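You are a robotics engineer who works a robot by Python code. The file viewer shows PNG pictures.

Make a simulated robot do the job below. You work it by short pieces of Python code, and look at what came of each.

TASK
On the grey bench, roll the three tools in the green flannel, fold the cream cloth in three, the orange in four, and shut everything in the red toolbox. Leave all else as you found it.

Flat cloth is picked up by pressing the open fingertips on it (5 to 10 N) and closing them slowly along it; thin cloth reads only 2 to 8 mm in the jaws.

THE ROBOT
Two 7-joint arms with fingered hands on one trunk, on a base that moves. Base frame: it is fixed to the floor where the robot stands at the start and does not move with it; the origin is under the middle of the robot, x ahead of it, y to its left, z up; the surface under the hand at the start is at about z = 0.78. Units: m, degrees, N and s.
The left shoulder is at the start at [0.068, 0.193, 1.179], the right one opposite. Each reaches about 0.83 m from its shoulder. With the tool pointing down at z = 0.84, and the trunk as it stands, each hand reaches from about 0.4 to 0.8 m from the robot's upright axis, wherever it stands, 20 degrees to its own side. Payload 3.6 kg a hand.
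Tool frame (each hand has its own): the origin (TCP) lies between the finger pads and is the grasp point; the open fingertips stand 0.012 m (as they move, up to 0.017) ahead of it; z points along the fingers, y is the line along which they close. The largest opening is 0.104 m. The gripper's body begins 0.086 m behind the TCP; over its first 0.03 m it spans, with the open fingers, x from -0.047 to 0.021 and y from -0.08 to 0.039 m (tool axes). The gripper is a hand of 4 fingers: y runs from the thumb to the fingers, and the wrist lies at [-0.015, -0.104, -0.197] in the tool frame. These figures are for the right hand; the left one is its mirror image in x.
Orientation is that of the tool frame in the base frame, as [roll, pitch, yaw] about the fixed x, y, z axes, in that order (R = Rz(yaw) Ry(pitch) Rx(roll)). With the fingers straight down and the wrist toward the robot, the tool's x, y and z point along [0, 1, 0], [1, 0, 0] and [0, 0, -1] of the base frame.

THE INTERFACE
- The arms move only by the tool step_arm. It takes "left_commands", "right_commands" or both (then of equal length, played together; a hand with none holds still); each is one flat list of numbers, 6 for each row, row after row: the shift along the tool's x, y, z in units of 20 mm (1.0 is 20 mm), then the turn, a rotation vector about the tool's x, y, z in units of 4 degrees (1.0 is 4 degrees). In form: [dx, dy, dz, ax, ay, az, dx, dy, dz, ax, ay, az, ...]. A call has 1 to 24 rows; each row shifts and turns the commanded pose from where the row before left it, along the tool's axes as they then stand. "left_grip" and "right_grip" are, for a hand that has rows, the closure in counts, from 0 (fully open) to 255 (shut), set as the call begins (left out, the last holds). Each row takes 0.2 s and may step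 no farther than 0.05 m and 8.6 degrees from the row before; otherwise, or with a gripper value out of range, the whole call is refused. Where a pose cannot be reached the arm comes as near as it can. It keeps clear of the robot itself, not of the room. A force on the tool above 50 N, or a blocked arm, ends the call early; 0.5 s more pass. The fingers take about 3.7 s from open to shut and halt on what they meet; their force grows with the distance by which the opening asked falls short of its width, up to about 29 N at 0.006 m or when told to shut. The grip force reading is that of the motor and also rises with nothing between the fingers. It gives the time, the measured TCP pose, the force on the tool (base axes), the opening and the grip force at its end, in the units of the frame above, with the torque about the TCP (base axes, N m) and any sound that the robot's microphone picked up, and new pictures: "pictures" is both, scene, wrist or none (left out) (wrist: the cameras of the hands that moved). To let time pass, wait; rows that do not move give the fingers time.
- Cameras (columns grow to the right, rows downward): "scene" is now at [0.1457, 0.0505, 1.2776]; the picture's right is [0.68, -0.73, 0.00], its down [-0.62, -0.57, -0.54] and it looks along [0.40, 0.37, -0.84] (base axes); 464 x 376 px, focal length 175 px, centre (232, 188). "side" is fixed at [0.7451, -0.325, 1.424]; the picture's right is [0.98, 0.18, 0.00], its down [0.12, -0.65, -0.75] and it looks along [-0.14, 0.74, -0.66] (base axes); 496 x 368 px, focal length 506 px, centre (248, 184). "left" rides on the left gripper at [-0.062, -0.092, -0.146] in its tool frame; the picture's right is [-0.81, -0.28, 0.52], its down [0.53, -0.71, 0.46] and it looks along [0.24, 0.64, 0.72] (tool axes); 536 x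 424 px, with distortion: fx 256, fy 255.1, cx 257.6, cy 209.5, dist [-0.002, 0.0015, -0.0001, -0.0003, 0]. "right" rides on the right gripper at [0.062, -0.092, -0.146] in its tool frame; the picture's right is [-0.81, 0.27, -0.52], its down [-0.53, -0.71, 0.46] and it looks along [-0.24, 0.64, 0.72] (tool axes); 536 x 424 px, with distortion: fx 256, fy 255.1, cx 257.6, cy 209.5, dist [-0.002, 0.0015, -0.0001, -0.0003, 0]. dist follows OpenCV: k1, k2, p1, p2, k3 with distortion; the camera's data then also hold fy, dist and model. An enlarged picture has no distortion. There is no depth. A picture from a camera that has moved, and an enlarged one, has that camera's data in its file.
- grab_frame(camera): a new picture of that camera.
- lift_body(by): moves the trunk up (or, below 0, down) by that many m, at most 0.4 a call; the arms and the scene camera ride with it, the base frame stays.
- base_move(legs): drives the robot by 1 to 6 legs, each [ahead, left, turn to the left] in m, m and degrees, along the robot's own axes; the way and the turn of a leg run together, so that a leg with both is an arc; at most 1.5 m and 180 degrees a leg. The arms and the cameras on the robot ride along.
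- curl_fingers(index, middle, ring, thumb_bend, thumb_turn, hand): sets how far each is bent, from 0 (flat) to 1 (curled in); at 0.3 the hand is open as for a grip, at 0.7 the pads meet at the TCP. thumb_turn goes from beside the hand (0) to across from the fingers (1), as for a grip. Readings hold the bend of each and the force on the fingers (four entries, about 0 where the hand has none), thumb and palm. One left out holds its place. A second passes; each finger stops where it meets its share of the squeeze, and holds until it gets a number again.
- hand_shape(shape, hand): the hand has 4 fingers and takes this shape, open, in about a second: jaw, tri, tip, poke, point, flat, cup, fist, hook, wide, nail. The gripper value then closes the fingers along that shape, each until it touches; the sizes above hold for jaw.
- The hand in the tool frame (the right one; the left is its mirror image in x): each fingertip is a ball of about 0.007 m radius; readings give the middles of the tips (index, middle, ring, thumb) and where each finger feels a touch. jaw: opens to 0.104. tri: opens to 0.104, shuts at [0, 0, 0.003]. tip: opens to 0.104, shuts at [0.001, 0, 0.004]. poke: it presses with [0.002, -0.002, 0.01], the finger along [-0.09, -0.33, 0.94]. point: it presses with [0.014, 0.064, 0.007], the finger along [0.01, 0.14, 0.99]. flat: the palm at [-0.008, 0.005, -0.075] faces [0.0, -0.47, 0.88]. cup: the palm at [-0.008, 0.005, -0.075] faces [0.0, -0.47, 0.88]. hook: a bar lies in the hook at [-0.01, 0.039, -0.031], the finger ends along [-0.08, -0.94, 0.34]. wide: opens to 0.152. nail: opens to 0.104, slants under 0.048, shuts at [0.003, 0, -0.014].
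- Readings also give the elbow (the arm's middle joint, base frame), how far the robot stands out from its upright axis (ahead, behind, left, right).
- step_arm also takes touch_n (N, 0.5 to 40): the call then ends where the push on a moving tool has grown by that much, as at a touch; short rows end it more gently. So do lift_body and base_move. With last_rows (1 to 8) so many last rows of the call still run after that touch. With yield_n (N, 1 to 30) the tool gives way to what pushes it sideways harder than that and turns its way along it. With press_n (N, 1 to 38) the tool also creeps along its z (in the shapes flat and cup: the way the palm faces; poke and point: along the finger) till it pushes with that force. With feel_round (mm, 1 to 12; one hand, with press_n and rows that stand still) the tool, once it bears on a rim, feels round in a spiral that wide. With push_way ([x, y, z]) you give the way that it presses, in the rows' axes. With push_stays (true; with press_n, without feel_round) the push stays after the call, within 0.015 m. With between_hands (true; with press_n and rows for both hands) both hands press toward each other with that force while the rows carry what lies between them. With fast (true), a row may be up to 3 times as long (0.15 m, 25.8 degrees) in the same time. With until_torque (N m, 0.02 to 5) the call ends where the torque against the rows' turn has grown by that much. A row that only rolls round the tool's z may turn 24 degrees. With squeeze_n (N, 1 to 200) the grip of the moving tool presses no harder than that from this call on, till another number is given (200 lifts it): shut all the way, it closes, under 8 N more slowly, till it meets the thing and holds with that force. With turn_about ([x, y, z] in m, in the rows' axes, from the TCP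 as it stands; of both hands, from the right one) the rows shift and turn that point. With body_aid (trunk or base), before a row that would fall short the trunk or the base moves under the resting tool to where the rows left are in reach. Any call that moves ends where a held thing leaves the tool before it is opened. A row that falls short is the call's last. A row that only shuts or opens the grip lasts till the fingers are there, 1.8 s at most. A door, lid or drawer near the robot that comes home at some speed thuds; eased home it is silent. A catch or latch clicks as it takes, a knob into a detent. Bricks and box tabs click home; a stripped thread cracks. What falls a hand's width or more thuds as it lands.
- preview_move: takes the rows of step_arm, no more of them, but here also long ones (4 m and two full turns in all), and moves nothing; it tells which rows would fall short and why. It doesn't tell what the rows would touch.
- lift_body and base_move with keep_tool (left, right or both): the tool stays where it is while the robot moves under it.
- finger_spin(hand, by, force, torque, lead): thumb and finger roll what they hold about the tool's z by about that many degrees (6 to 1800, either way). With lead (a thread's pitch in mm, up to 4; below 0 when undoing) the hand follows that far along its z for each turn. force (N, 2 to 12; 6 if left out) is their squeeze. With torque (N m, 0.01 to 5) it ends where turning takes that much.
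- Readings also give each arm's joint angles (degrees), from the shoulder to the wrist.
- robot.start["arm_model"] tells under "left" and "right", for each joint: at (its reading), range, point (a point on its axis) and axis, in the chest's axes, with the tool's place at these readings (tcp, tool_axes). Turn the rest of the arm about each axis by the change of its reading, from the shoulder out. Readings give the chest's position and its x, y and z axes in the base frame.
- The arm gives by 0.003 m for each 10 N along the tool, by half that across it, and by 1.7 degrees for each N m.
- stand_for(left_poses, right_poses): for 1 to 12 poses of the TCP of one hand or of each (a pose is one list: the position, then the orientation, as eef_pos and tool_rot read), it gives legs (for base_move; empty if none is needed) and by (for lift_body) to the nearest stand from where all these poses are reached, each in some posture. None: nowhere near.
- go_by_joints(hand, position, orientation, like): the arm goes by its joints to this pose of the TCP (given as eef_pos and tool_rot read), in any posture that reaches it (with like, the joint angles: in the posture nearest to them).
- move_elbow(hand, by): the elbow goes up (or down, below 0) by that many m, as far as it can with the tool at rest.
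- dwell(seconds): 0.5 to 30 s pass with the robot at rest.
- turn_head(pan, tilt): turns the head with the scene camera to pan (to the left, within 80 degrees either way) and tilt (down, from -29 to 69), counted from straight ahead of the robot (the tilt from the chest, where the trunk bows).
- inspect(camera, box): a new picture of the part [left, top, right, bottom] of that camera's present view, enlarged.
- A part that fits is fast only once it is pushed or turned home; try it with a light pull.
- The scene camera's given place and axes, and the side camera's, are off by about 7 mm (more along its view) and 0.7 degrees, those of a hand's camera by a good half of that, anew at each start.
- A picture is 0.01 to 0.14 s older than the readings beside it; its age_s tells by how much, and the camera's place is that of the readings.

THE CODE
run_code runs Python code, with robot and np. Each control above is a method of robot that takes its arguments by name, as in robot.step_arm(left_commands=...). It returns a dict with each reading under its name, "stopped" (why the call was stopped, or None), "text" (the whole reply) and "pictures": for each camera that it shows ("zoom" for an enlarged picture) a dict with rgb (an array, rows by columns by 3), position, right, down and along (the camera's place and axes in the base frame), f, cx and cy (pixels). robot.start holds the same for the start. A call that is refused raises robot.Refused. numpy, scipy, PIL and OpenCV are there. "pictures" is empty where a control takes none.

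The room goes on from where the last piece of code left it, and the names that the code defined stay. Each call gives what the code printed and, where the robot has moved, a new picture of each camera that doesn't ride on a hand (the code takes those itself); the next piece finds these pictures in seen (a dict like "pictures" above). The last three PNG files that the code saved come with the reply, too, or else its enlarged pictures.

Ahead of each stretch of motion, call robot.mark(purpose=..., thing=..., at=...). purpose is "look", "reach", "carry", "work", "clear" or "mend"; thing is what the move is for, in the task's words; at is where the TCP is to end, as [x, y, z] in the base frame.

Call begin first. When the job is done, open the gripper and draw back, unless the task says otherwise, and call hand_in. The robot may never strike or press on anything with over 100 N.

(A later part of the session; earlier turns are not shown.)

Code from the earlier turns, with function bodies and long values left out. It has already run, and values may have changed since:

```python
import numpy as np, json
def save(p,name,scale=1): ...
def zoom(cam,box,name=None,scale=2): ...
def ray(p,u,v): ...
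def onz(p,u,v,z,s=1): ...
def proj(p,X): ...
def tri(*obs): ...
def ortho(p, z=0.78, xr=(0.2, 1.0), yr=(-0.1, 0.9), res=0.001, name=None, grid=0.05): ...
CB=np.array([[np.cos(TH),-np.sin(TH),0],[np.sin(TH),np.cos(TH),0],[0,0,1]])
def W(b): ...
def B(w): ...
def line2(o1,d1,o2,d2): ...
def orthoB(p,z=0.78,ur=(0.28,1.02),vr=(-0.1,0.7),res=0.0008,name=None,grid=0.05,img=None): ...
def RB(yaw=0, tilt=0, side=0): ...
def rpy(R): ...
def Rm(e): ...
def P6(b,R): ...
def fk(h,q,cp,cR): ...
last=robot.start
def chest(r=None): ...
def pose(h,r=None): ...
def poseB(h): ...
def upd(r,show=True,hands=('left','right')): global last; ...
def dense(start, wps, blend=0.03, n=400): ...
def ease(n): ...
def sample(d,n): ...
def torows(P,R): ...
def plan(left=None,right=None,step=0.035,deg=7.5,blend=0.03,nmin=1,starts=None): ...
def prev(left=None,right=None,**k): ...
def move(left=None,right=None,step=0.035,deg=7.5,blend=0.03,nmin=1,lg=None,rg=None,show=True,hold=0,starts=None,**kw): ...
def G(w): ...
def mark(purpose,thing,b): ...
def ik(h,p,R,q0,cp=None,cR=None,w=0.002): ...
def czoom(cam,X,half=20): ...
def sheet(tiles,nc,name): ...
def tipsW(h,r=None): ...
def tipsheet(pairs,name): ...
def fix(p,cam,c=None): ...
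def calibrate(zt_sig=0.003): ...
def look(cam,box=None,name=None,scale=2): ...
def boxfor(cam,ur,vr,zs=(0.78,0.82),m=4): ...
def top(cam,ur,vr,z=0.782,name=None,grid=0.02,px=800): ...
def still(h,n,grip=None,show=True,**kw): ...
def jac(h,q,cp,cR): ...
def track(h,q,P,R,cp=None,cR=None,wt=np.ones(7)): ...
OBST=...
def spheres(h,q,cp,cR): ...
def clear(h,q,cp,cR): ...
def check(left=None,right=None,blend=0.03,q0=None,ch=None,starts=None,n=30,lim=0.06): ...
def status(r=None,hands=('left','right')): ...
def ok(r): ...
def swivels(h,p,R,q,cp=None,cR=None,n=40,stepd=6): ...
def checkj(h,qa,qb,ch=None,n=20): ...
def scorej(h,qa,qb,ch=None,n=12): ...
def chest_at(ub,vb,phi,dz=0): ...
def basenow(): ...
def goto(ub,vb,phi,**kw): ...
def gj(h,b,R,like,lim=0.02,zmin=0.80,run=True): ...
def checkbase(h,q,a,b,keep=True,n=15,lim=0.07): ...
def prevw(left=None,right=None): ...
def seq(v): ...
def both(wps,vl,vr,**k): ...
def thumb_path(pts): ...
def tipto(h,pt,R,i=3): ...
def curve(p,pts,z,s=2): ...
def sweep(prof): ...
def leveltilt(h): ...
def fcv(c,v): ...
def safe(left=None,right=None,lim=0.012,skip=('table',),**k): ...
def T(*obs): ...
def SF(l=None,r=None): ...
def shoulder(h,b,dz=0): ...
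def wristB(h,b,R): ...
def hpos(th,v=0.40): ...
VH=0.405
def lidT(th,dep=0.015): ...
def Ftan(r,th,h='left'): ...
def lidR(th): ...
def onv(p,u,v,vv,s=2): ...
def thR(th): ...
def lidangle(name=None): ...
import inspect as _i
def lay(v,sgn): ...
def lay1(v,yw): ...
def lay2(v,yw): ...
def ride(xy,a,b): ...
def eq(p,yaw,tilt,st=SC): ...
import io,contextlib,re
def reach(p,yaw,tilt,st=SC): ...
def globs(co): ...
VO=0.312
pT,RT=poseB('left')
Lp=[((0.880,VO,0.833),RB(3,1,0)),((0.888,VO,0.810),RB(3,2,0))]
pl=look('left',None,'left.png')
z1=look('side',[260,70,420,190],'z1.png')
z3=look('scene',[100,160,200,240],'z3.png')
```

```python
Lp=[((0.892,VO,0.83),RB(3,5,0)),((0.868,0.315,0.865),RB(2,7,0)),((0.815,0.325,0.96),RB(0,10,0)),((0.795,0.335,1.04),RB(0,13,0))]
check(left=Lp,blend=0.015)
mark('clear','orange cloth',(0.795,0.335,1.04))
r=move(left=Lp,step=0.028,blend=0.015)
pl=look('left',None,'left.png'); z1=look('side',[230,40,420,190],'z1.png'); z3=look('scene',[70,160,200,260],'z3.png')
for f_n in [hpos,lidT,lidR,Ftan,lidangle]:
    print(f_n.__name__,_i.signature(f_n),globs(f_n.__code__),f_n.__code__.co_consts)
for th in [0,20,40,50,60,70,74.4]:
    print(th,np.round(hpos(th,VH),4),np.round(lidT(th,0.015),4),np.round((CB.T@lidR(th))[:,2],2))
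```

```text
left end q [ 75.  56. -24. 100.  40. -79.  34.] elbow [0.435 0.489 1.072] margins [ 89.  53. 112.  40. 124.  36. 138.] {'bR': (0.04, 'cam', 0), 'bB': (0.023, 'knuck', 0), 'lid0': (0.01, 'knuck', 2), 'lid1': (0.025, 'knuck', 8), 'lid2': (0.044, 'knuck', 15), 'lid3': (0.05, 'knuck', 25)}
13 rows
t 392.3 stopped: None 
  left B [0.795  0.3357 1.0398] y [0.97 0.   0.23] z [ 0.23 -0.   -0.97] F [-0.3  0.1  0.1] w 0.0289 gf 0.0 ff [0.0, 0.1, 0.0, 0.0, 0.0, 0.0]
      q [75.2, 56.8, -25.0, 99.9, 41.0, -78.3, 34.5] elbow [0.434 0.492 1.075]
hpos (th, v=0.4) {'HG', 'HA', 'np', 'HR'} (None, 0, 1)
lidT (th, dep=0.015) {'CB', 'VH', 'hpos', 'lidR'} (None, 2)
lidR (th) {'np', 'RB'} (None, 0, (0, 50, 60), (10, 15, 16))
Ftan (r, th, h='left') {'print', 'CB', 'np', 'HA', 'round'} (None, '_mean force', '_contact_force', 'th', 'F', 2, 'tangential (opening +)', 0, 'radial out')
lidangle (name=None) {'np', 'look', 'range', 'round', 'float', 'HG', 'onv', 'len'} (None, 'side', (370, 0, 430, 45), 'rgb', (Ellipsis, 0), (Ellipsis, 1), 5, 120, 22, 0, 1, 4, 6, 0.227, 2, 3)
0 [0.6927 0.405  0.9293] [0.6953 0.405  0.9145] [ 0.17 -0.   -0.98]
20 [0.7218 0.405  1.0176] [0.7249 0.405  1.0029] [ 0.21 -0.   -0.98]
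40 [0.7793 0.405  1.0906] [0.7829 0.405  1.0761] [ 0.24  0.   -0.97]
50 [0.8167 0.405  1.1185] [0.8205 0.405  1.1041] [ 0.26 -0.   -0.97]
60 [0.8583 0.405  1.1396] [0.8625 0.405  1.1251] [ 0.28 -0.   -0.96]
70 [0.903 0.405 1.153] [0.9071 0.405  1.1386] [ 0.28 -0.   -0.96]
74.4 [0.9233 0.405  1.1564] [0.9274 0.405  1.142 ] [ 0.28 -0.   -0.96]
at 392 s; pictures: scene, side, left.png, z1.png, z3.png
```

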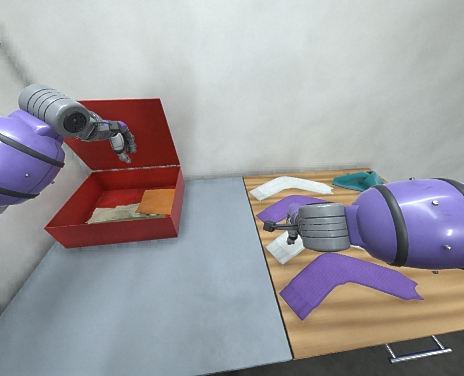

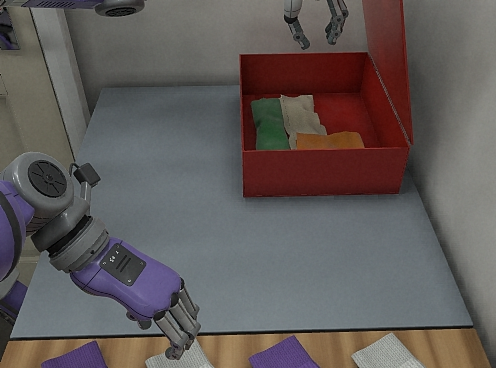

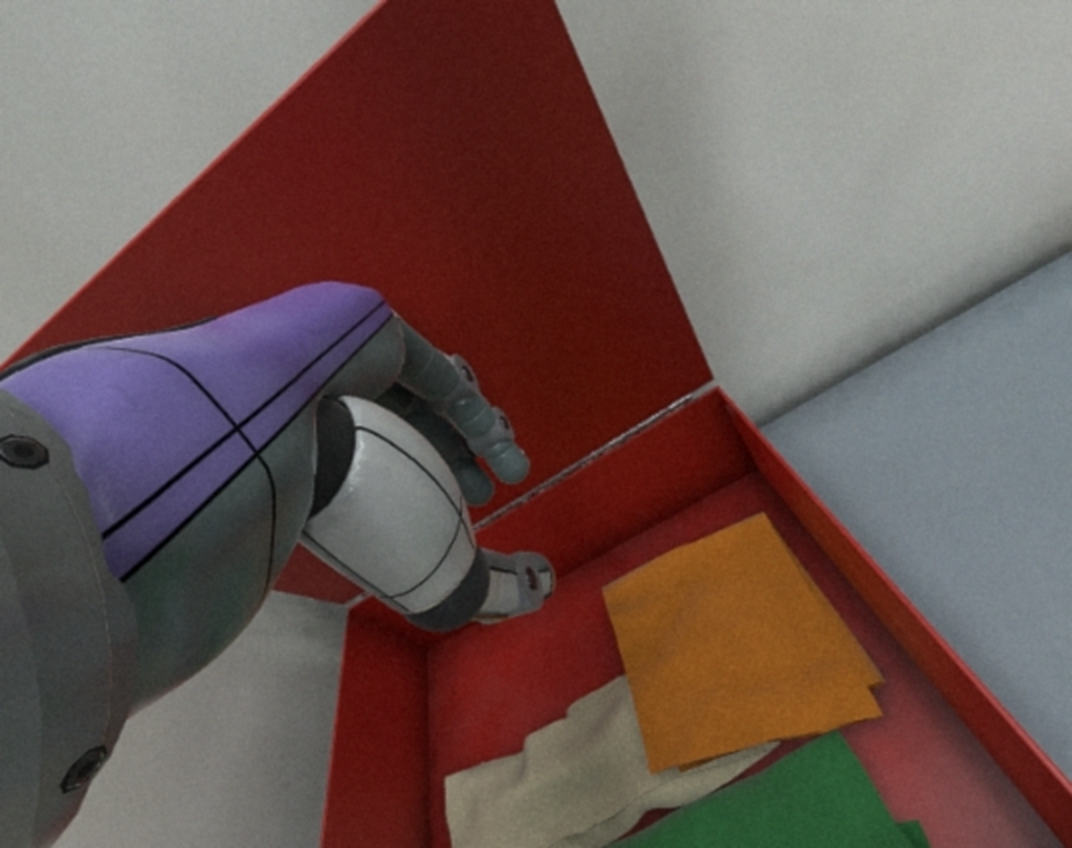

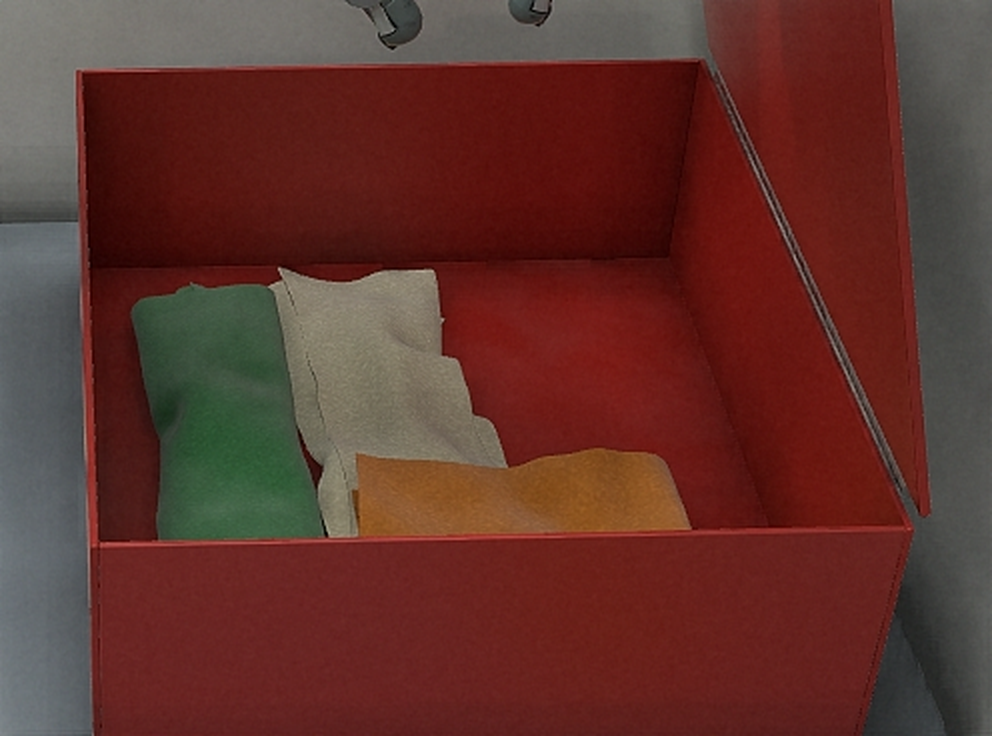

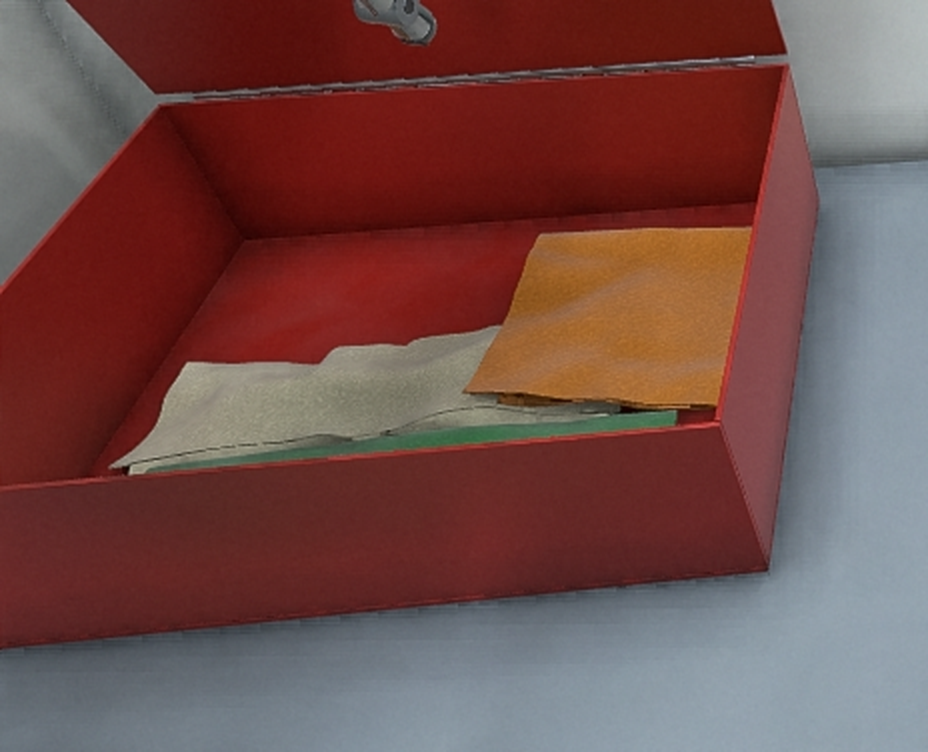

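```python
for nm,(a_,b_),zz in [('crest R',(764,513),0.792),('crest L',(602,588),0.795),('hem R',(881,715),0.792),('hem R bot',(885,683),0.787),('hem L',(650,772),0.805)]:
    print(nm,np.round(B(onz(pl,a_,b_,zz,2)),3))
z2=look('left',[200,230,500,424],'z2.png')
z1=look('side',[240,80,380,160],'z1.png')
print(lidangle())
top('left',(0.66,0.96),(0.22,0.52),0.795,'topl.png')
```

```text
crest R [0.909 0.25  0.792]
crest L [0.915 0.391 0.795]
hem R [0.767 0.263 0.792]
hem R bot [0.781 0.251 0.787]
hem L [0.779 0.396 0.805]
75.171
at 392 s; pictures: z2.png, z1.png, topl.png
```

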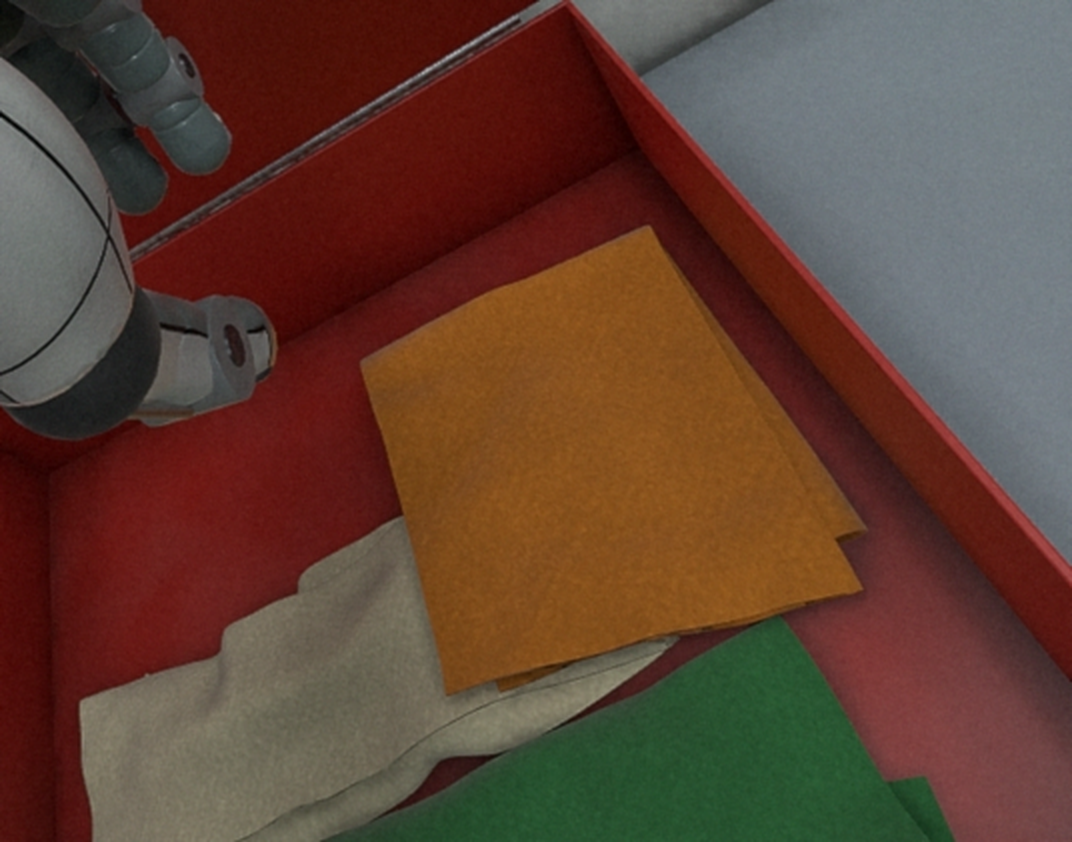

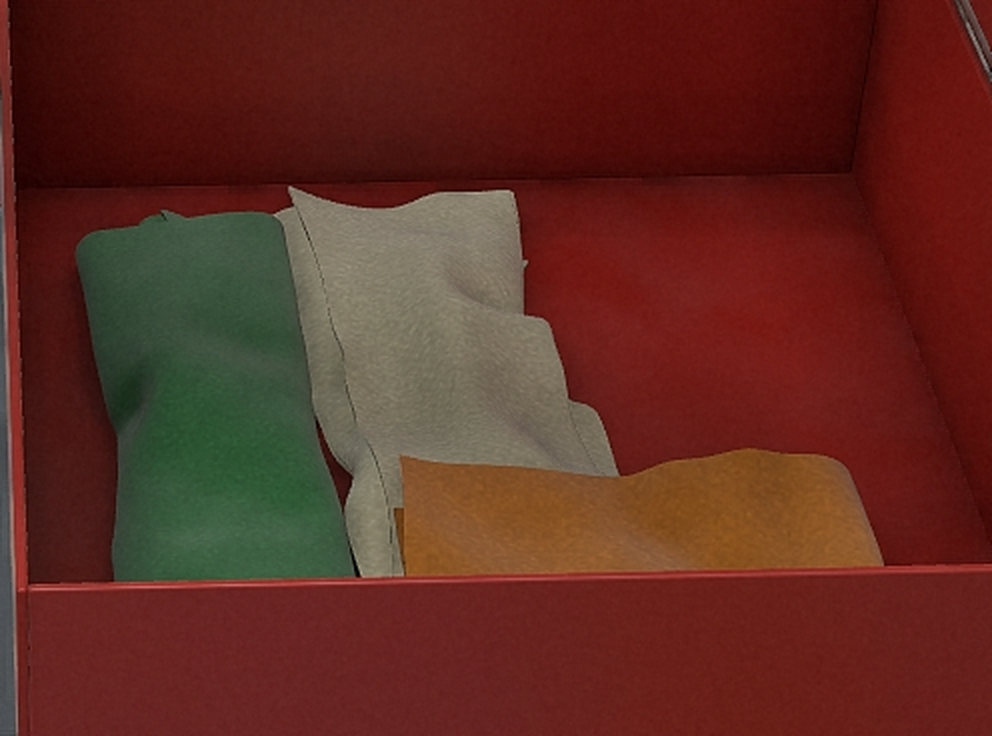

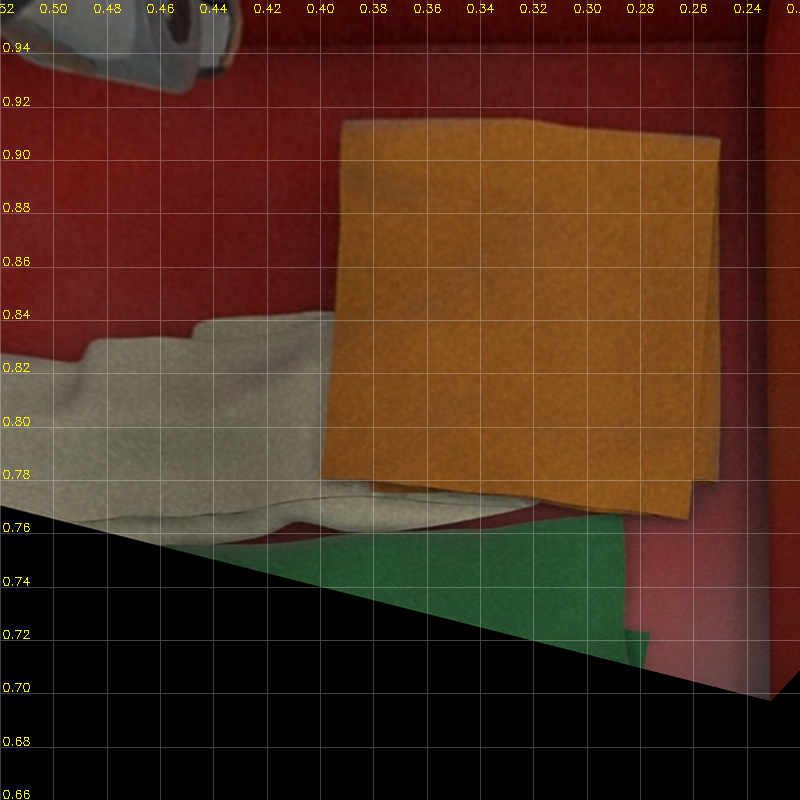

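```python
La=[((0.797,0.355,1.14),RB(0,19,0)),((0.835,0.39,1.212),RB(0,22,0)),((0.918,0.405,1.207),RB(0,22,0)),((0.928,0.405,1.174),RB(0,15,0))]
_=prev(La+[((0.929,0.405,1.148),RB(0,13,0))],None)
qa=check(left=La,blend=0.02)['left']
OB_lid={k:OBST[k] for k in OBST if k.startswith('lid')}
for k in OB_lid: del OBST[k]
cp,cR=chest()
qq=qa
for th in [70,60,50,40,30,20,10,0]:
    qq=check(left=[(lidT(th),lidR(th))],q0={'left':qq},lim=0.06)['left']
print()
sw=swivels('left',W(lidT(0)),lidR(0),qq,cp,cR)
print(type(sw),len(sw),sw[0])
OBST.update(OB_lid)
```

```text
13 rows: every row is in reach
left fingertips at the last pose, as now bent (base frame): [[0.851, 0.58, 1.149], [0.848, 0.596, 1.149], [0.845, 0.613, 1.153], [0.809, 0.577, 1.14]]
left end q [120.  37. -32.  34.  39. -68.  -3.] elbow [0.517 0.388 1.212] margins [ 50.  60. 115.  32. 120.  31. 138.] {'wallB': (0.051, 'knuck', 30), 'lid3': (0.041, 'thumbbase', 30)}
left end q [106.  44. -29.  55.  41. -71.   5.] elbow [0.502 0.426 1.155] margins [ 50.  60. 115.  32. 123.  44. 167.] {'wallB': (0.051, 'knuck', 0)}
left end q [ 95.  52. -26.  74.  44. -76.  14.] elbow [0.473 0.466 1.123] margins [ 64.  67. 118.  53. 120.  39. 158.] {}
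left end q [ 84.  59. -22.  88.  47. -78.  21.] elbow [0.441 0.498 1.107] margins [ 75.  75. 121.  56. 117.  37. 151.] {}
left end q [ 72.  66. -18.  98.  51. -76.  28.] elbow [0.405 0.527 1.101] margins [ 86.  81. 125.  46. 113.  37. 144.] {'frame': (0.029, 'upper', 29)}
left end q [ 58.  73. -13. 107.  53. -70.  35.] elbow [0.368 0.553 1.109] margins [ 98.  74. 129.  37. 111.  39. 137.] {'door': (0.052, 'upper', 29), 'frame': (-0.008, 'upper', 29), 'wallL': (0.043, 'upper', 29)}
left end q [ 41.  81.  -8. 112.  52. -60.  44.] elbow [0.338 0.572 1.135] margins [107.  66. 134.  32. 111.  45. 128.] {'door': (0.024, 'upper', 28), 'frame': (-0.037, 'upper', 29), 'wallL': (0.024, 'upper', 29)}
left end q [ 26.  92.  -8. 115.  48. -47.  59.] elbow [0.329 0.578 1.183] margins [ 92.  55. 139.  29. 112.  55. 113.] {'door': (0.015, 'upper', 18), 'frame': (-0.046, 'upper', 18), 'wallL': (0.018, 'upper', 18)}
left end q [ 23.  89. -12. 115.  40. -45.  63.] elbow [0.328 0.579 1.164] margins [ 89.  55. 135.  29. 116.  68. 109.] {'door': (0.014, 'upper', 15), 'frame': (-0.047, 'upper', 9), 'wallL': (0.017, 'upper', 15)}

<class 'numpy.ndarray'> 72 [ 154.3274   89.6738 -143.7293  115.1614   39.9531  -44.3444   63.9337]
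at 392 s; pictures: scene, side
```

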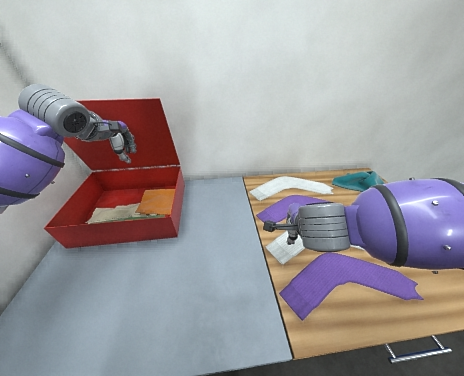

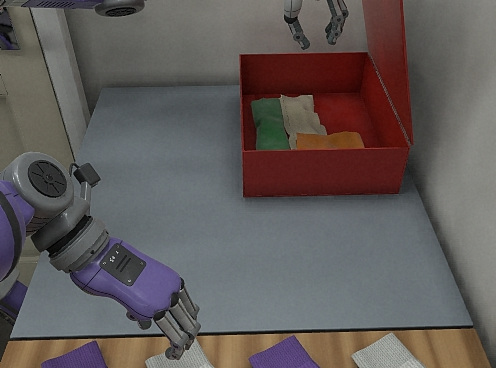

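```python
for k in OB_lid: del OBST[k]
bn=basenow()
with contextlib.redirect_stdout(io.StringIO()):
    q50=check(left=[(lidT(t),lidR(t)) for t in [70,60,52]],q0={'left':qa})['left']
for st in [(0.11,0.0,-14),(0.11,0.02,-5),(0.07,0.03,-10),(0.112,0.001,6),(0.06,0.0,-10)]:
    print('=====',st)
    qs=checkbase('left',q50,bn,st,keep=True)
    if qs is None: print('no return'); break
    check(left=[(lidT(t),lidR(t)) for t in [40,30,20,10,0]],q0={'left':qs},ch=chest_at(*st),lim=0.08)
OBST.update(OB_lid)
```

```text
===== (0.11, 0.0, -14)
left after base: q [ 87.  63. -18.  70.  56. -71.   2.] tcp [0.831 0.403 1.113] elbow [0.429 0.401 1.128] {}
left end q [  7.  63.  29. 101.  56. -54.  14.] elbow [0.273 0.452 1.051] margins [ 73.  60. 116.  43.  92.  44. 153.] {'door': (0.04, 'upper', 24), 'frame': (0.011, 'upper', 14), 'lever': (0.027, 'upper', 30), 'bF': (0.078, 'thumbbase', 30)}
===== (0.11, 0.02, -5)
left after base: q [ 97.  48. -26.  66.  49. -72.   3.] tcp [0.831 0.403 1.113] elbow [0.429 0.408 1.127] {}
left end q [ 42.  70. -14. 100.  53. -51.  25.] elbow [0.278 0.49  1.075] margins [ 73.  71. 121.  44. 108.  42. 147.] {'door': (0.008, 'upper', 29), 'frame': (-0.014, 'upper', 25), 'lever': (0.033, 'upper', 30), 'bF': (0.078, 'thumbbase', 30)}
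===== (0.07, 0.03, -10)
left after base: q [100.  48. -26.  57.  48. -69.  -1.] tcp [0.831 0.403 1.113] elbow [0.423 0.391 1.141] {}
left end q [ 42.  71. -13.  95.  54. -50.  25.] elbow [0.277 0.486 1.081] margins [ 70.  71. 121.  49. 107.  44. 147.] {'door': (0.01, 'upper', 30), 'frame': (-0.01, 'upper', 25), 'lever': (0.035, 'upper', 30), 'bF': (0.078, 'thumbbase', 30)}
===== (0.112, 0.001, 6)
left after base: q [106.  31. -32.  50.  48. -67.  -5.] tcp [0.831 0.403 1.113] elbow [0.419 0.375 1.152] {}
left end q [ 63.  51. -26.  91.  49. -59.  12.] elbow [0.277 0.45  1.03 ] margins [ 64.  54. 115.  48. 113.  44. 160.] {'door': (0.044, 'upper', 28), 'frame': (0.026, 'upper', 24), 'lever': (0.031, 'upper', 29), 'bF': (0.078, 'thumbbase', 30)}
===== (0.06, 0.0, -10)
left after base: q [105.  47. -26.  45.  49. -66. -10.] tcp [0.831 0.403 1.113] elbow [0.421 0.353 1.159] {}
left end q [ 44.  70. -12.  88.  59. -49.  16.] elbow [0.271 0.454 1.079] margins [ 65.  70. 121.  43. 104.  46. 156.] {'door': (0.038, 'upper', 29), 'frame': (0.022, 'upper', 27), 'lever': (0.033, 'upper', 30), 'bF': (0.078, 'thumbbase', 30)}
at 392 s; pictures: none, as the robot has not moved
```

```python
for k in OB_lid: del OBST[k]
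rg=np.array(robot.start['arm_model']['left']['range'])
def elb(q,cp,cR):
    o=fk('left',q,cp,cR); return o
print([np.shape(a) for a in fk('left',q50,*chest())])
for st in [bn,(0.11,0.04,-8),(0.112,0.001,6)]:
    cp,cR=chest_at(*st); print('=====',np.round(st,3))
    for th in [50,35,20,10,0]:
        sw=swivels('left',W(lidT(th)),lidR(th),q50,cp,cR,n=25,stepd=6)
        out=[]
        for q_ in sw:
            mg=np.minimum(q_-rg[:,0],rg[:,1]-q_).min()
            cl=clear('left',q_,cp,cR); m_=min((v_[0],k_) for k_,v_ in cl.items() if k_ in('door','frame','lever','wallL','table'))
            e_=B(fk('left',q_,cp,cR)[2][3])
            if mg>3 and m_[0]>0.02 and e_[2]<1.15: out.append((round(e_[2],3),round(e_[1],3),m_[0],m_[1],int(mg)))
        out.sort(); print(th,out[::max(1,len(out)//5)])
OBST.update(OB_lid)
```

```text
[(3,), (3, 3), (7, 3)]
===== [  0.111   0.112 -14.3  ]
50 [(np.float64(1.043), np.float64(0.353), 0.166, 'frame', 18), (np.float64(1.047), np.float64(0.406), 0.135, 'frame', 22), (np.float64(1.061), np.float64(0.443), 0.109, 'frame', 26), (np.float64(1.083), np.float64(0.475), 0.087, 'frame', 31), (np.float64(1.109), np.float64(0.225), 0.181, 'wallL', 22), (np.float64(1.149), np.float64(0.521), 0.046, 'frame', 46)]
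35 [(np.float64(0.99), np.float64(0.367), 0.153, 'frame', 13), (np.float64(0.993), np.float64(0.396), 0.132, 'frame', 15), (np.float64(1.0), np.float64(0.426), 0.108, 'frame', 18), (np.float64(1.012), np.float64(0.454), 0.084, 'frame', 22), (np.float64(1.029), np.float64(0.48), 0.062, 'frame', 26), (np.float64(1.05), np.float64(0.503), 0.042, 'frame', 31)]
20 [(np.float64(0.945), np.float64(0.376), 0.113, 'table', 15), (np.float64(0.947), np.float64(0.392), 0.115, 'table', 16), (np.float64(0.95), np.float64(0.408), 0.1, 'frame', 18), (np.float64(0.955), np.float64(0.423), 0.084, 'frame', 19), (np.float64(0.961), np.float64(0.439), 0.069, 'frame', 21), (np.float64(0.969), np.float64(0.454), 0.054, 'frame', 23), (np.float64(0.977), np.float64(0.469), 0.04, 'frame', 25), (np.float64(0.987), np.float64(0.483), 0.027, 'frame', 27)]
10 []
0 []
===== [ 0.11  0.04 -8.  ]
50 [(np.float64(1.069), np.float64(0.333), 0.181, 'wallL', 25), (np.float64(1.072), np.float64(0.366), 0.166, 'frame', 28), (np.float64(1.082), np.float64(0.278), 0.181, 'wallL', 23), (np.float64(1.094), np.float64(0.415), 0.121, 'frame', 35), (np.float64(1.115), np.float64(0.23), 0.181, 'wallL', 25), (np.float64(1.133), np.float64(0.215), 0.181, 'wallL', 25)]
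35 [(np.float64(1.012), np.float64(0.326), 0.18, 'table', 18), (np.float64(1.016), np.float64(0.3), 0.181, 'wallL', 16), (np.float64(1.027), np.float64(0.403), 0.112, 'frame', 26), (np.float64(1.042), np.float64(0.24), 0.181, 'wallL', 16), (np.float64(1.067), np.float64(0.456), 0.052, 'frame', 37), (np.float64(1.097), np.float64(0.477), 0.028, 'frame', 44)]
20 [(np.float64(0.963), np.float64(0.329), 0.131, 'table', 18), (np.float64(0.965), np.float64(0.302), 0.133, 'table', 16), (np.float64(0.969), np.float64(0.372), 0.122, 'frame', 23), (np.float64(0.977), np.float64(0.262), 0.145, 'table', 14), (np.float64(0.987), np.float64(0.413), 0.076, 'frame', 29), (np.float64(1.004), np.float64(0.438), 0.047, 'frame', 33)]
10 [(np.float64(0.937), np.float64(0.322), 0.105, 'table', 21), (np.float64(0.938), np.float64(0.337), 0.106, 'table', 22), (np.float64(0.941), np.float64(0.351), 0.109, 'table', 24), (np.float64(0.949), np.float64(0.381), 0.101, 'frame', 28), (np.float64(0.963), np.float64(0.409), 0.07, 'frame', 32), (np.float64(0.982), np.float64(0.436), 0.042, 'frame', 36)]
0 [(np.float64(0.918), np.float64(0.304), 0.086, 'table', 25), (np.float64(0.92), np.float64(0.334), 0.088, 'table', 28), (np.float64(0.928), np.float64(0.364), 0.096, 'table', 31), (np.float64(0.94), np.float64(0.393), 0.083, 'frame', 35), (np.float64(0.958), np.float64(0.421), 0.055, 'frame', 39), (np.float64(0.98), np.float64(0.447), 0.029, 'frame', 39)]
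===== [0.112 0.001 6.   ]
50 [(np.float64(1.116), np.float64(0.313), 0.181, 'wallL', 35), (np.float64(1.117), np.float64(0.336), 0.179, 'frame', 37), (np.float64(1.122), np.float64(0.289), 0.181, 'wallL', 31), (np.float64(1.128), np.float64(0.274), 0.181, 'wallL', 28), (np.float64(1.137), np.float64(0.26), 0.181, 'wallL', 24), (np.float64(1.148), np.float64(0.248), 0.181, 'wallL', 22)]
35 [(np.float64(1.045), np.float64(0.319), 0.181, 'wallL', 27), (np.float64(1.05), np.float64(0.286), 0.181, 'wallL', 25), (np.float64(1.063), np.float64(0.256), 0.181, 'wallL', 24), (np.float64(1.082), np.float64(0.228), 0.181, 'wallL', 18), (np.float64(1.107), np.float64(0.205), 0.181, 'wallL', 13), (np.float64(1.132), np.float64(0.448), 0.038, 'frame', 53)]
20 [(np.float64(0.991), np.float64(0.307), 0.159, 'table', 24), (np.float64(0.995), np.float64(0.283), 0.163, 'table', 23), (np.float64(1.006), np.float64(0.38), 0.102, 'frame', 33), (np.float64(1.021), np.float64(0.227), 0.181, 'wallL', 19), (np.float64(1.043), np.float64(0.43), 0.047, 'frame', 43), (np.float64(1.065), np.float64(0.185), 0.181, 'wallL', 10)]
10 [(np.float64(0.963), np.float64(0.311), 0.131, 'table', 27), (np.float64(0.968), np.float64(0.273), 0.136, 'table', 24), (np.float64(0.978), np.float64(0.374), 0.103, 'frame', 35), (np.float64(0.995), np.float64(0.217), 0.163, 'table', 17), (np.float64(1.018), np.float64(0.429), 0.047, 'frame', 45), (np.float64(1.048), np.float64(0.452), 0.024, 'frame', 51)]
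0 [(np.float64(0.943), np.float64(0.297), 0.111, 'table', 30), (np.float64(0.947), np.float64(0.336), 0.115, 'table', 34), (np.float64(0.957), np.float64(0.236), 0.125, 'table', 22), (np.float64(0.976), np.float64(0.398), 0.072, 'lever', 44), (np.float64(0.995), np.float64(0.188), 0.163, 'table', 11), (np.float64(1.035), np.float64(0.453), 0.023, 'frame', 53)]
at 392 s; pictures: none, as the robot has not moved
```

```python
for k in OB_lid: del OBST[k]
cp,cR=chest()
def sw_to(q,p,R,ez=None,ev=None):
    sw=swivels('left',W(np.array(p)),R,q,cp,cR,n=25,stepd=3)
    E=np.array([B(fk('left',q_,cp,cR)[2][3]) for q_ in sw])
    return sw,E
sw,E=sw_to(q50,lidT(52),lidR(52))
for ev in [0.44,0.41,0.38,0.35]:
    c_=[i for i in range(len(sw)) if E[i,2]<1.12]
    i=min(c_,key=lambda i:abs(E[i,1]-ev)); print('=== start elbow',np.round(E[i],3),np.round(sw[i]))
    qq=sw[i]
    for ths in [[40,30],[20],[10],[0]]:
        qq=check(left=[(lidT(t),lidR(t)) for t in ths],q0={'left':qq},lim=0.07)['left']
OBST.update(OB_lid)
```

```text
=== start elbow [0.471 0.442 1.068] [ 82.  44.  -2.  85.  33. -87.   7.]
left end q [ 57.  46.  11. 107.  36. -91.  14.] elbow [0.406 0.472 1.006] margins [ 88.  67. 136.  37. 128.  24. 158.] {'frame': (0.061, 'upper', 29)}
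left end q [ 47.  44.  16. 112.  35. -89.  14.] elbow [0.374 0.475 0.98 ] margins [113.  67. 131.  32. 128.  24. 158.] {'frame': (0.035, 'upper', 29)}
left end q [ 38.  41.  19. 115.  34. -85.  14.] elbow [0.343 0.472 0.957] margins [104.  64. 128.  29. 129.  26. 158.] {'door': (0.067, 'upper', 28), 'frame': (0.015, 'upper', 29)}
left end q [ 31.  38.  20. 115.  31. -80.  12.] elbow [0.316 0.465 0.939] margins [ 97.  61. 127.  29. 130.  30. 158.] {'door': (0.051, 'upper', 27), 'frame': (0.011, 'upper', 17), 'lever': (0.058, 'upper', 28)}
=== start elbow [0.483 0.412 1.057] [ 82.  37.   6.  85.  25. -91.   1.]
left end q [ 60.  36.  17. 107.  28. -96.   5.] elbow [0.423 0.43  0.985] margins [ 88.  59. 130.  37. 136.  19. 167.] {}
left end q [ 51.  34.  21. 112.  28. -95.   5.] elbow [0.391 0.43  0.957] margins [110.  57. 126.  32. 136.  19. 167.] {}
left end q [ 43.  31.  24. 115.  28. -91.   4.] elbow [0.358 0.426 0.933] margins [109.  54. 123.  29. 136.  20. 167.] {'frame': (0.063, 'upper', 29)}
left end q [ 36.  28.  25. 115.  26. -86.   2.] elbow [0.328 0.418 0.915] margins [102.  51. 122.  29. 136.  24. 168.] {'frame': (0.06, 'upper', 16)}
=== start elbow [0.493 0.381 1.051] [ 83.  30.  13.  85.  17. -94.  -6.]
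left end q [  64.   28.   23.  107.   20. -100.   -4.] elbow [0.439 0.388 0.975] margins [ 87.  51. 124.  37. 144.  15. 166.] {}
left end q [ 55.  25.  26. 112.  21. -99.  -5.] elbow [0.408 0.385 0.945] margins [106.  48. 121.  32. 143.  15. 167.] {}
left end q [ 48.  22.  29. 115.  21. -96.  -6.] elbow [0.375 0.379 0.92 ] margins [114.  45. 118.  29. 143.  16. 166.] {}
left end q [ 41.  19.  30. 115.  21. -90.  -8.] elbow [0.344 0.371 0.902] margins [107.  42. 117.  29. 143.  19. 164.] {}
=== start elbow [0.501 0.355 1.05 ] [ 85.  24.  19.  85.  10. -95. -12.]
left end q [  67.   21.   27.  107.   14. -103.  -12.] elbow [0.451 0.355 0.974] margins [ 85.  44. 120.  37. 150.  12. 160.] {}
left end q [  59.   19.   30.  112.   15. -102.  -13.] elbow [0.421 0.35  0.943] margins [103.  42. 117.  32. 149.  12. 159.] {}
left end q [ 52.  16.  33. 115.  15. -98. -14.] elbow [0.389 0.343 0.918] margins [111.  39. 114.  29. 149.  13. 158.] {}
left end q [ 46.  12.  35. 115.  16. -93. -16.] elbow [0.359 0.335 0.899] margins [112.  35. 112.  29. 148.  17. 156.] {'table': (0.067, 'upper', 29)}
at 392 s; pictures: none, as the robot has not moved
```

```python
for k in OB_lid: del OBST[k]
q=np.array(last['left_joint angles'],float)
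pT,RT=pose('left')
sw=swivels('left',pT,RT,q,cp,cR,n=25,stepd=3)
E=np.array([B(fk('left',q_,cp,cR)[2][3]) for q_ in sw])
print(np.round(E[:,2].min(),3))
Lfull=La+[((0.929,0.405,1.148),RB(0,13,0))]
for ev in [0.46,0.43,0.40,0.37]:
    c_=[i for i in range(len(sw)) if E[i,2]<1.08]
    i=min(c_,key=lambda i:abs(E[i,1]-ev)); print('=== start elbow',np.round(E[i],3),np.round(sw[i]))
    qq=check(left=Lfull,q0={'left':sw[i]},blend=0.02)['left']
    qq=check(left=[(lidT(t),lidR(t)) for t in [70,60,52]],q0={'left':qq},lim=0.07)['left']
    qq=check(left=[(lidT(t),lidR(t)) for t in [40,30,20,10,0]],q0={'left':qq},lim=0.09)['left']
OBST.update(OB_lid)
```

```text
0.985
=== start elbow [0.441 0.461 1.039] [ 70.  48. -12. 100.  34. -85.  26.]
left end q [116.  34. -23.  33.  32. -69.  -6.] elbow [0.521 0.379 1.2  ] margins [ 52.  57. 124.  31. 127.  25. 146.] {'wallB': (0.047, 'knuck', 30)}
left end q [ 83.  51. -11.  85.  40. -83.  14.] elbow [0.46  0.468 1.086] margins [ 54.  57. 124.  31. 124.  32. 158.] {'wallB': (0.047, 'knuck', 0)}
left end q [ 26.  51.  14. 115.  37. -72.  25.] elbow [0.307 0.516 0.985] margins [ 87.  74. 133.  29. 120.  31. 146.] {'door': (0.014, 'upper', 30), 'frame': (-0.04, 'upper', 28), 'lever': (0.039, 'upper', 29), 'wallL': (0.073, 'upper', 19), 'bF': (0.078, 'thumbbase', 30)}
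=== start elbow [0.448 0.432 1.016] [ 69.  40.  -4. 100.  28. -89.  19.]
left end q [116.  33. -16.  33.  26. -70.  -7.] elbow [0.523 0.374 1.198] margins [ 53.  56. 131.  31. 133.  21. 153.] {'wallB': (0.047, 'knuck', 30)}
left end q [ 82.  45.  -4.  85.  34. -87.   9.] elbow [0.469 0.447 1.071] margins [ 54.  56. 131.  31. 130.  28. 163.] {'wallB': (0.047, 'knuck', 0)}
left end q [ 30.  40.  19. 115.  32. -79.  15.] elbow [0.314 0.475 0.946] margins [ 88.  63. 128.  29. 127.  26. 156.] {'door': (0.043, 'upper', 29), 'frame': (0.002, 'upper', 26), 'lever': (0.053, 'upper', 30), 'bF': (0.078, 'thumbbase', 30)}
=== start elbow [0.454 0.398 0.999] [ 69.  32.   3. 100.  22. -92.  12.]
left end q [115.  31.  -8.  33.  20. -71. -10.] elbow [0.525 0.367 1.196] margins [ 54.  54. 138.  31. 140.  18. 160.] {'wallB': (0.047, 'knuck', 30)}
left end q [ 82.  39.   4.  85.  27. -90.   3.] elbow [0.48  0.421 1.059] margins [ 55.  54. 139.  31. 137.  25. 162.] {'wallB': (0.047, 'knuck', 0)}
left end q [ 35.  31.  24. 115.  28. -84.   5.] elbow [0.324 0.432 0.92 ] margins [ 88.  54. 123.  29. 134.  20. 165.] {'door': (0.082, 'upper', 30), 'frame': (0.046, 'upper', 27), 'lever': (0.078, 'upper', 30), 'table': (0.088, 'upper', 30), 'bF': (0.078, 'thumbbase', 30)}
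=== start elbow [0.46  0.369 0.99 ] [ 69.  26.   9. 100.  16. -95.   5.]
left end q [115.  29.  -2.  33.  14. -72. -11.] elbow [0.527 0.361 1.195] margins [ 54.  49. 138.  31. 145.  16. 161.] {'wallB': (0.047, 'knuck', 30)}
left end q [ 82.  33.   9.  85.  21. -92.  -2.] elbow [0.488 0.398 1.053] margins [ 55.  52. 138.  31. 143.  23. 161.] {'wallB': (0.047, 'knuck', 0)}
left end q [ 39.  24.  28. 115.  24. -88.  -2.] elbow [0.335 0.396 0.907] margins [ 88.  47. 119.  29. 139.  17. 170.] {'frame': (0.083, 'upper', 26), 'table': (0.075, 'upper', 30), 'bF': (0.078, 'thumbbase', 30)}
at 392 s; pictures: none, as the robot has not moved
```

```python
mark('reach','red toolbox',(0.929,0.405,1.148))
r=upd(robot.move_elbow(hand='left',by=-0.085),hands=('left',))
La2=[((0.797,0.355,1.14),RB(0,19,0)),((0.832,0.39,1.214),RB(0,22,0)),((0.918,0.405,1.207),RB(0,22,0))]
_=prev(La2+[((0.928,0.405,1.174),RB(0,15,0)),((0.929,0.405,1.148),RB(0,13,0))],None,blend=0.02)
check(left=La2,blend=0.02)
```

```text
t 393.7 stopped: None 
  left B [0.7948 0.3356 1.0395] y [ 0.97 -0.    0.23] z [ 0.23 -0.   -0.97] F [-0.5  0.1  0.4] w 0.0289 gf 0.1 ff [0.0, 0.0, 0.0, 0.0, 0.1, 0.1]
      q [68.7, 29.5, 5.7, 99.9, 19.3, -93.4, 8.6] elbow [0.456 0.385 0.994]
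13 rows: every row is in reach
left fingertips at the last pose, as now bent (base frame): [[0.851, 0.58, 1.149], [0.848, 0.597, 1.149], [0.844, 0.613, 1.153], [0.809, 0.578, 1.14]]
left end q [110.  32.  -3.  50.  19. -75.  -8.] elbow [0.523 0.375 1.173] margins [ 60.  52. 141.  44. 142.  17. 163.] {'lid3': (0.057, 'knuck', 0)}
at 394 s; pictures: scene, side
```

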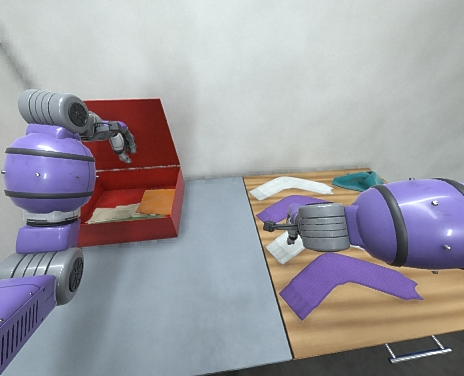

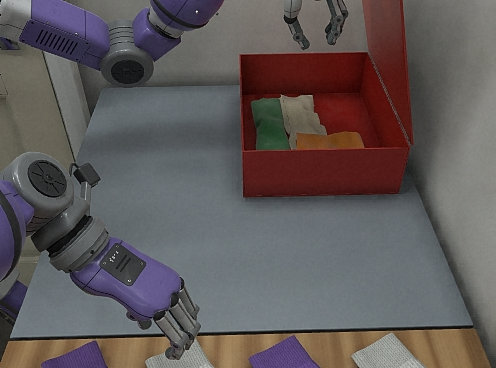

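```python
r=move(left=La2,step=0.03,blend=0.02,lg=G(0.018))
pl=look('left',None,'left.png'); z3=look('scene',[20,40,180,170],'z3.png')
print(np.round([B(t) for t in tipsW('left')],4))
def projB(p,b,s=2):
    d=W(np.array(b,float))-np.array(p['position']); zc=d@np.array(p['along'])
    return np.round([(p['cx']+p['f']*(d@np.array(p['right']))/zc)*s,(p['cy']+p['f']*(d@np.array(p['down']))/zc)*s])
for v_ in [0.351,0.38,0.405,0.462]: print(v_,projB(pl,hpos(74.4,v_)))
for v_ in [0.226,0.3,0.4]: print('edge',v_,projB(pl,(0.880,v_,1.176)))
```

```text
13 rows
t 396.7 stopped: None 
  left B [0.9176 0.4048 1.2079] y [0.93 0.   0.37] z [ 0.37  0.   -0.93] F [-0.8  0.3  0.4] w 0.0191 gf 0.2 ff [0.1, 0.0, 0.0, 0.0, 0.0, 0.0]
      q [110.5, 31.8, -3.8, 49.9, 18.9, -75.4, -7.3] elbow [0.523 0.375 1.175]
[[0.9339 0.3989 1.21  ]
 [0.9339 0.4159 1.2091]
 [0.9337 0.4331 1.2139]
 [0.9035 0.405  1.1987]]
0.351 [702. 520.]
0.38 [636. 555.]
0.405 [583. 584.]
0.462 [472. 643.]
edge 0.226 [1225.  334.]
edge 0.3 [905. 492.]
edge 0.4 [588. 649.]
at 397 s; pictures: scene, side, left.png, z3.png
```

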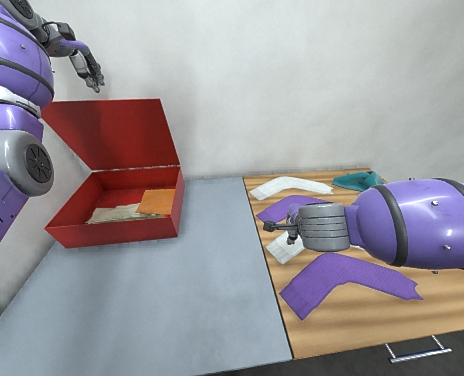

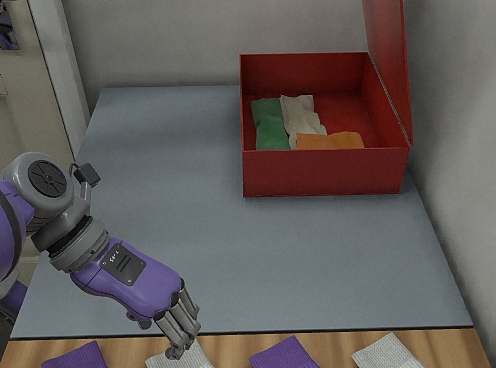

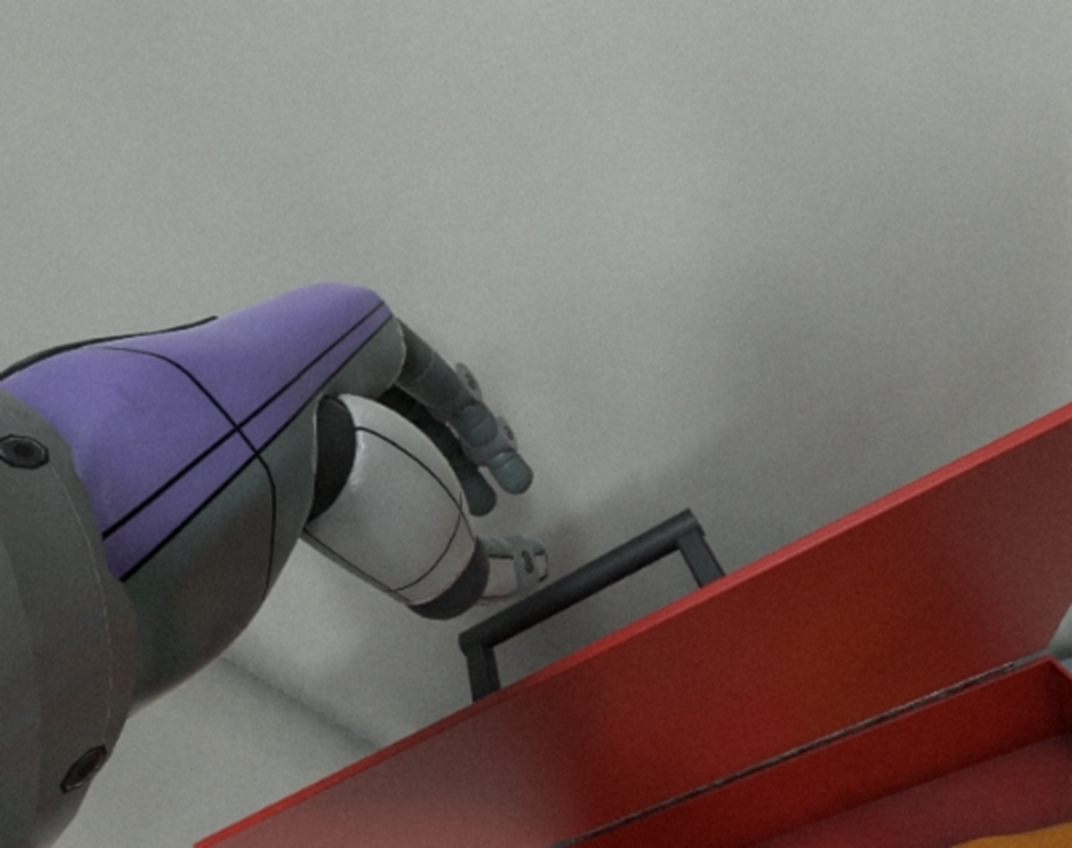

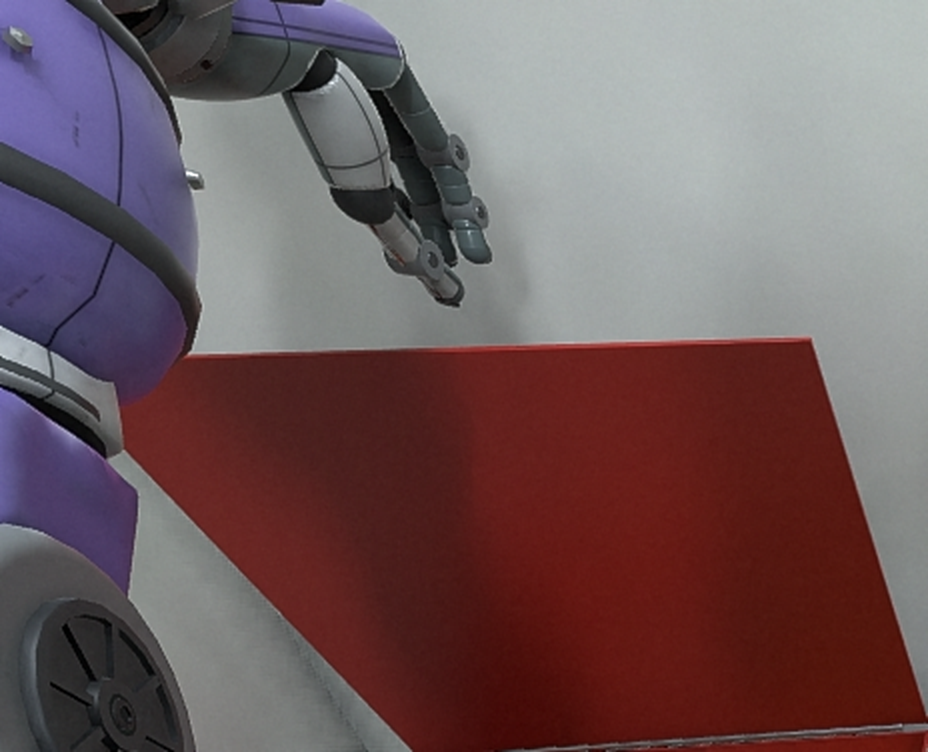

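```python
Lp=[((0.9235,VH,1.18),RB(0,16,0)),((0.9245,VH,1.162),RB(0,13,0)),((0.9275,VH,1.145),RB(0,11.5,0))]
_=prev(Lp,None,step=0.01,blend=0.008)
r=move(left=Lp,step=0.01,blend=0.008)
print(lidangle())
print(np.round([B(t) for t in tipsW('left')],4))
pl=look('left',[150,150,400,350],'left.png')
```

```text
10 rows: every row is in reach
left fingertips at the last pose, as now bent (base frame): [[0.846, 0.579, 1.144], [0.842, 0.596, 1.144], [0.839, 0.613, 1.148], [0.813, 0.579, 1.138]]
10 rows
t 399.2 stopped: None 
  left B [0.9278 0.4052 1.1445] y [0.98 0.   0.21] z [ 0.21  0.   -0.98] F [-0.4 -0.1  0.5] w 0.0191 gf 0.1 ff [0.0, 0.1, 0.0, 0.0, 0.1, 0.0]
      q [115.8, 29.8, -6.3, 31.2, 17.1, -71.3, -10.3] elbow [0.526 0.363 1.199]
74.67
[[0.9442 0.3993 1.1438]
 [0.9441 0.4163 1.143 ]
 [0.9447 0.4335 1.1477]
 [0.9123 0.4053 1.1378]]
at 399 s; pictures: scene, side, left.png
```

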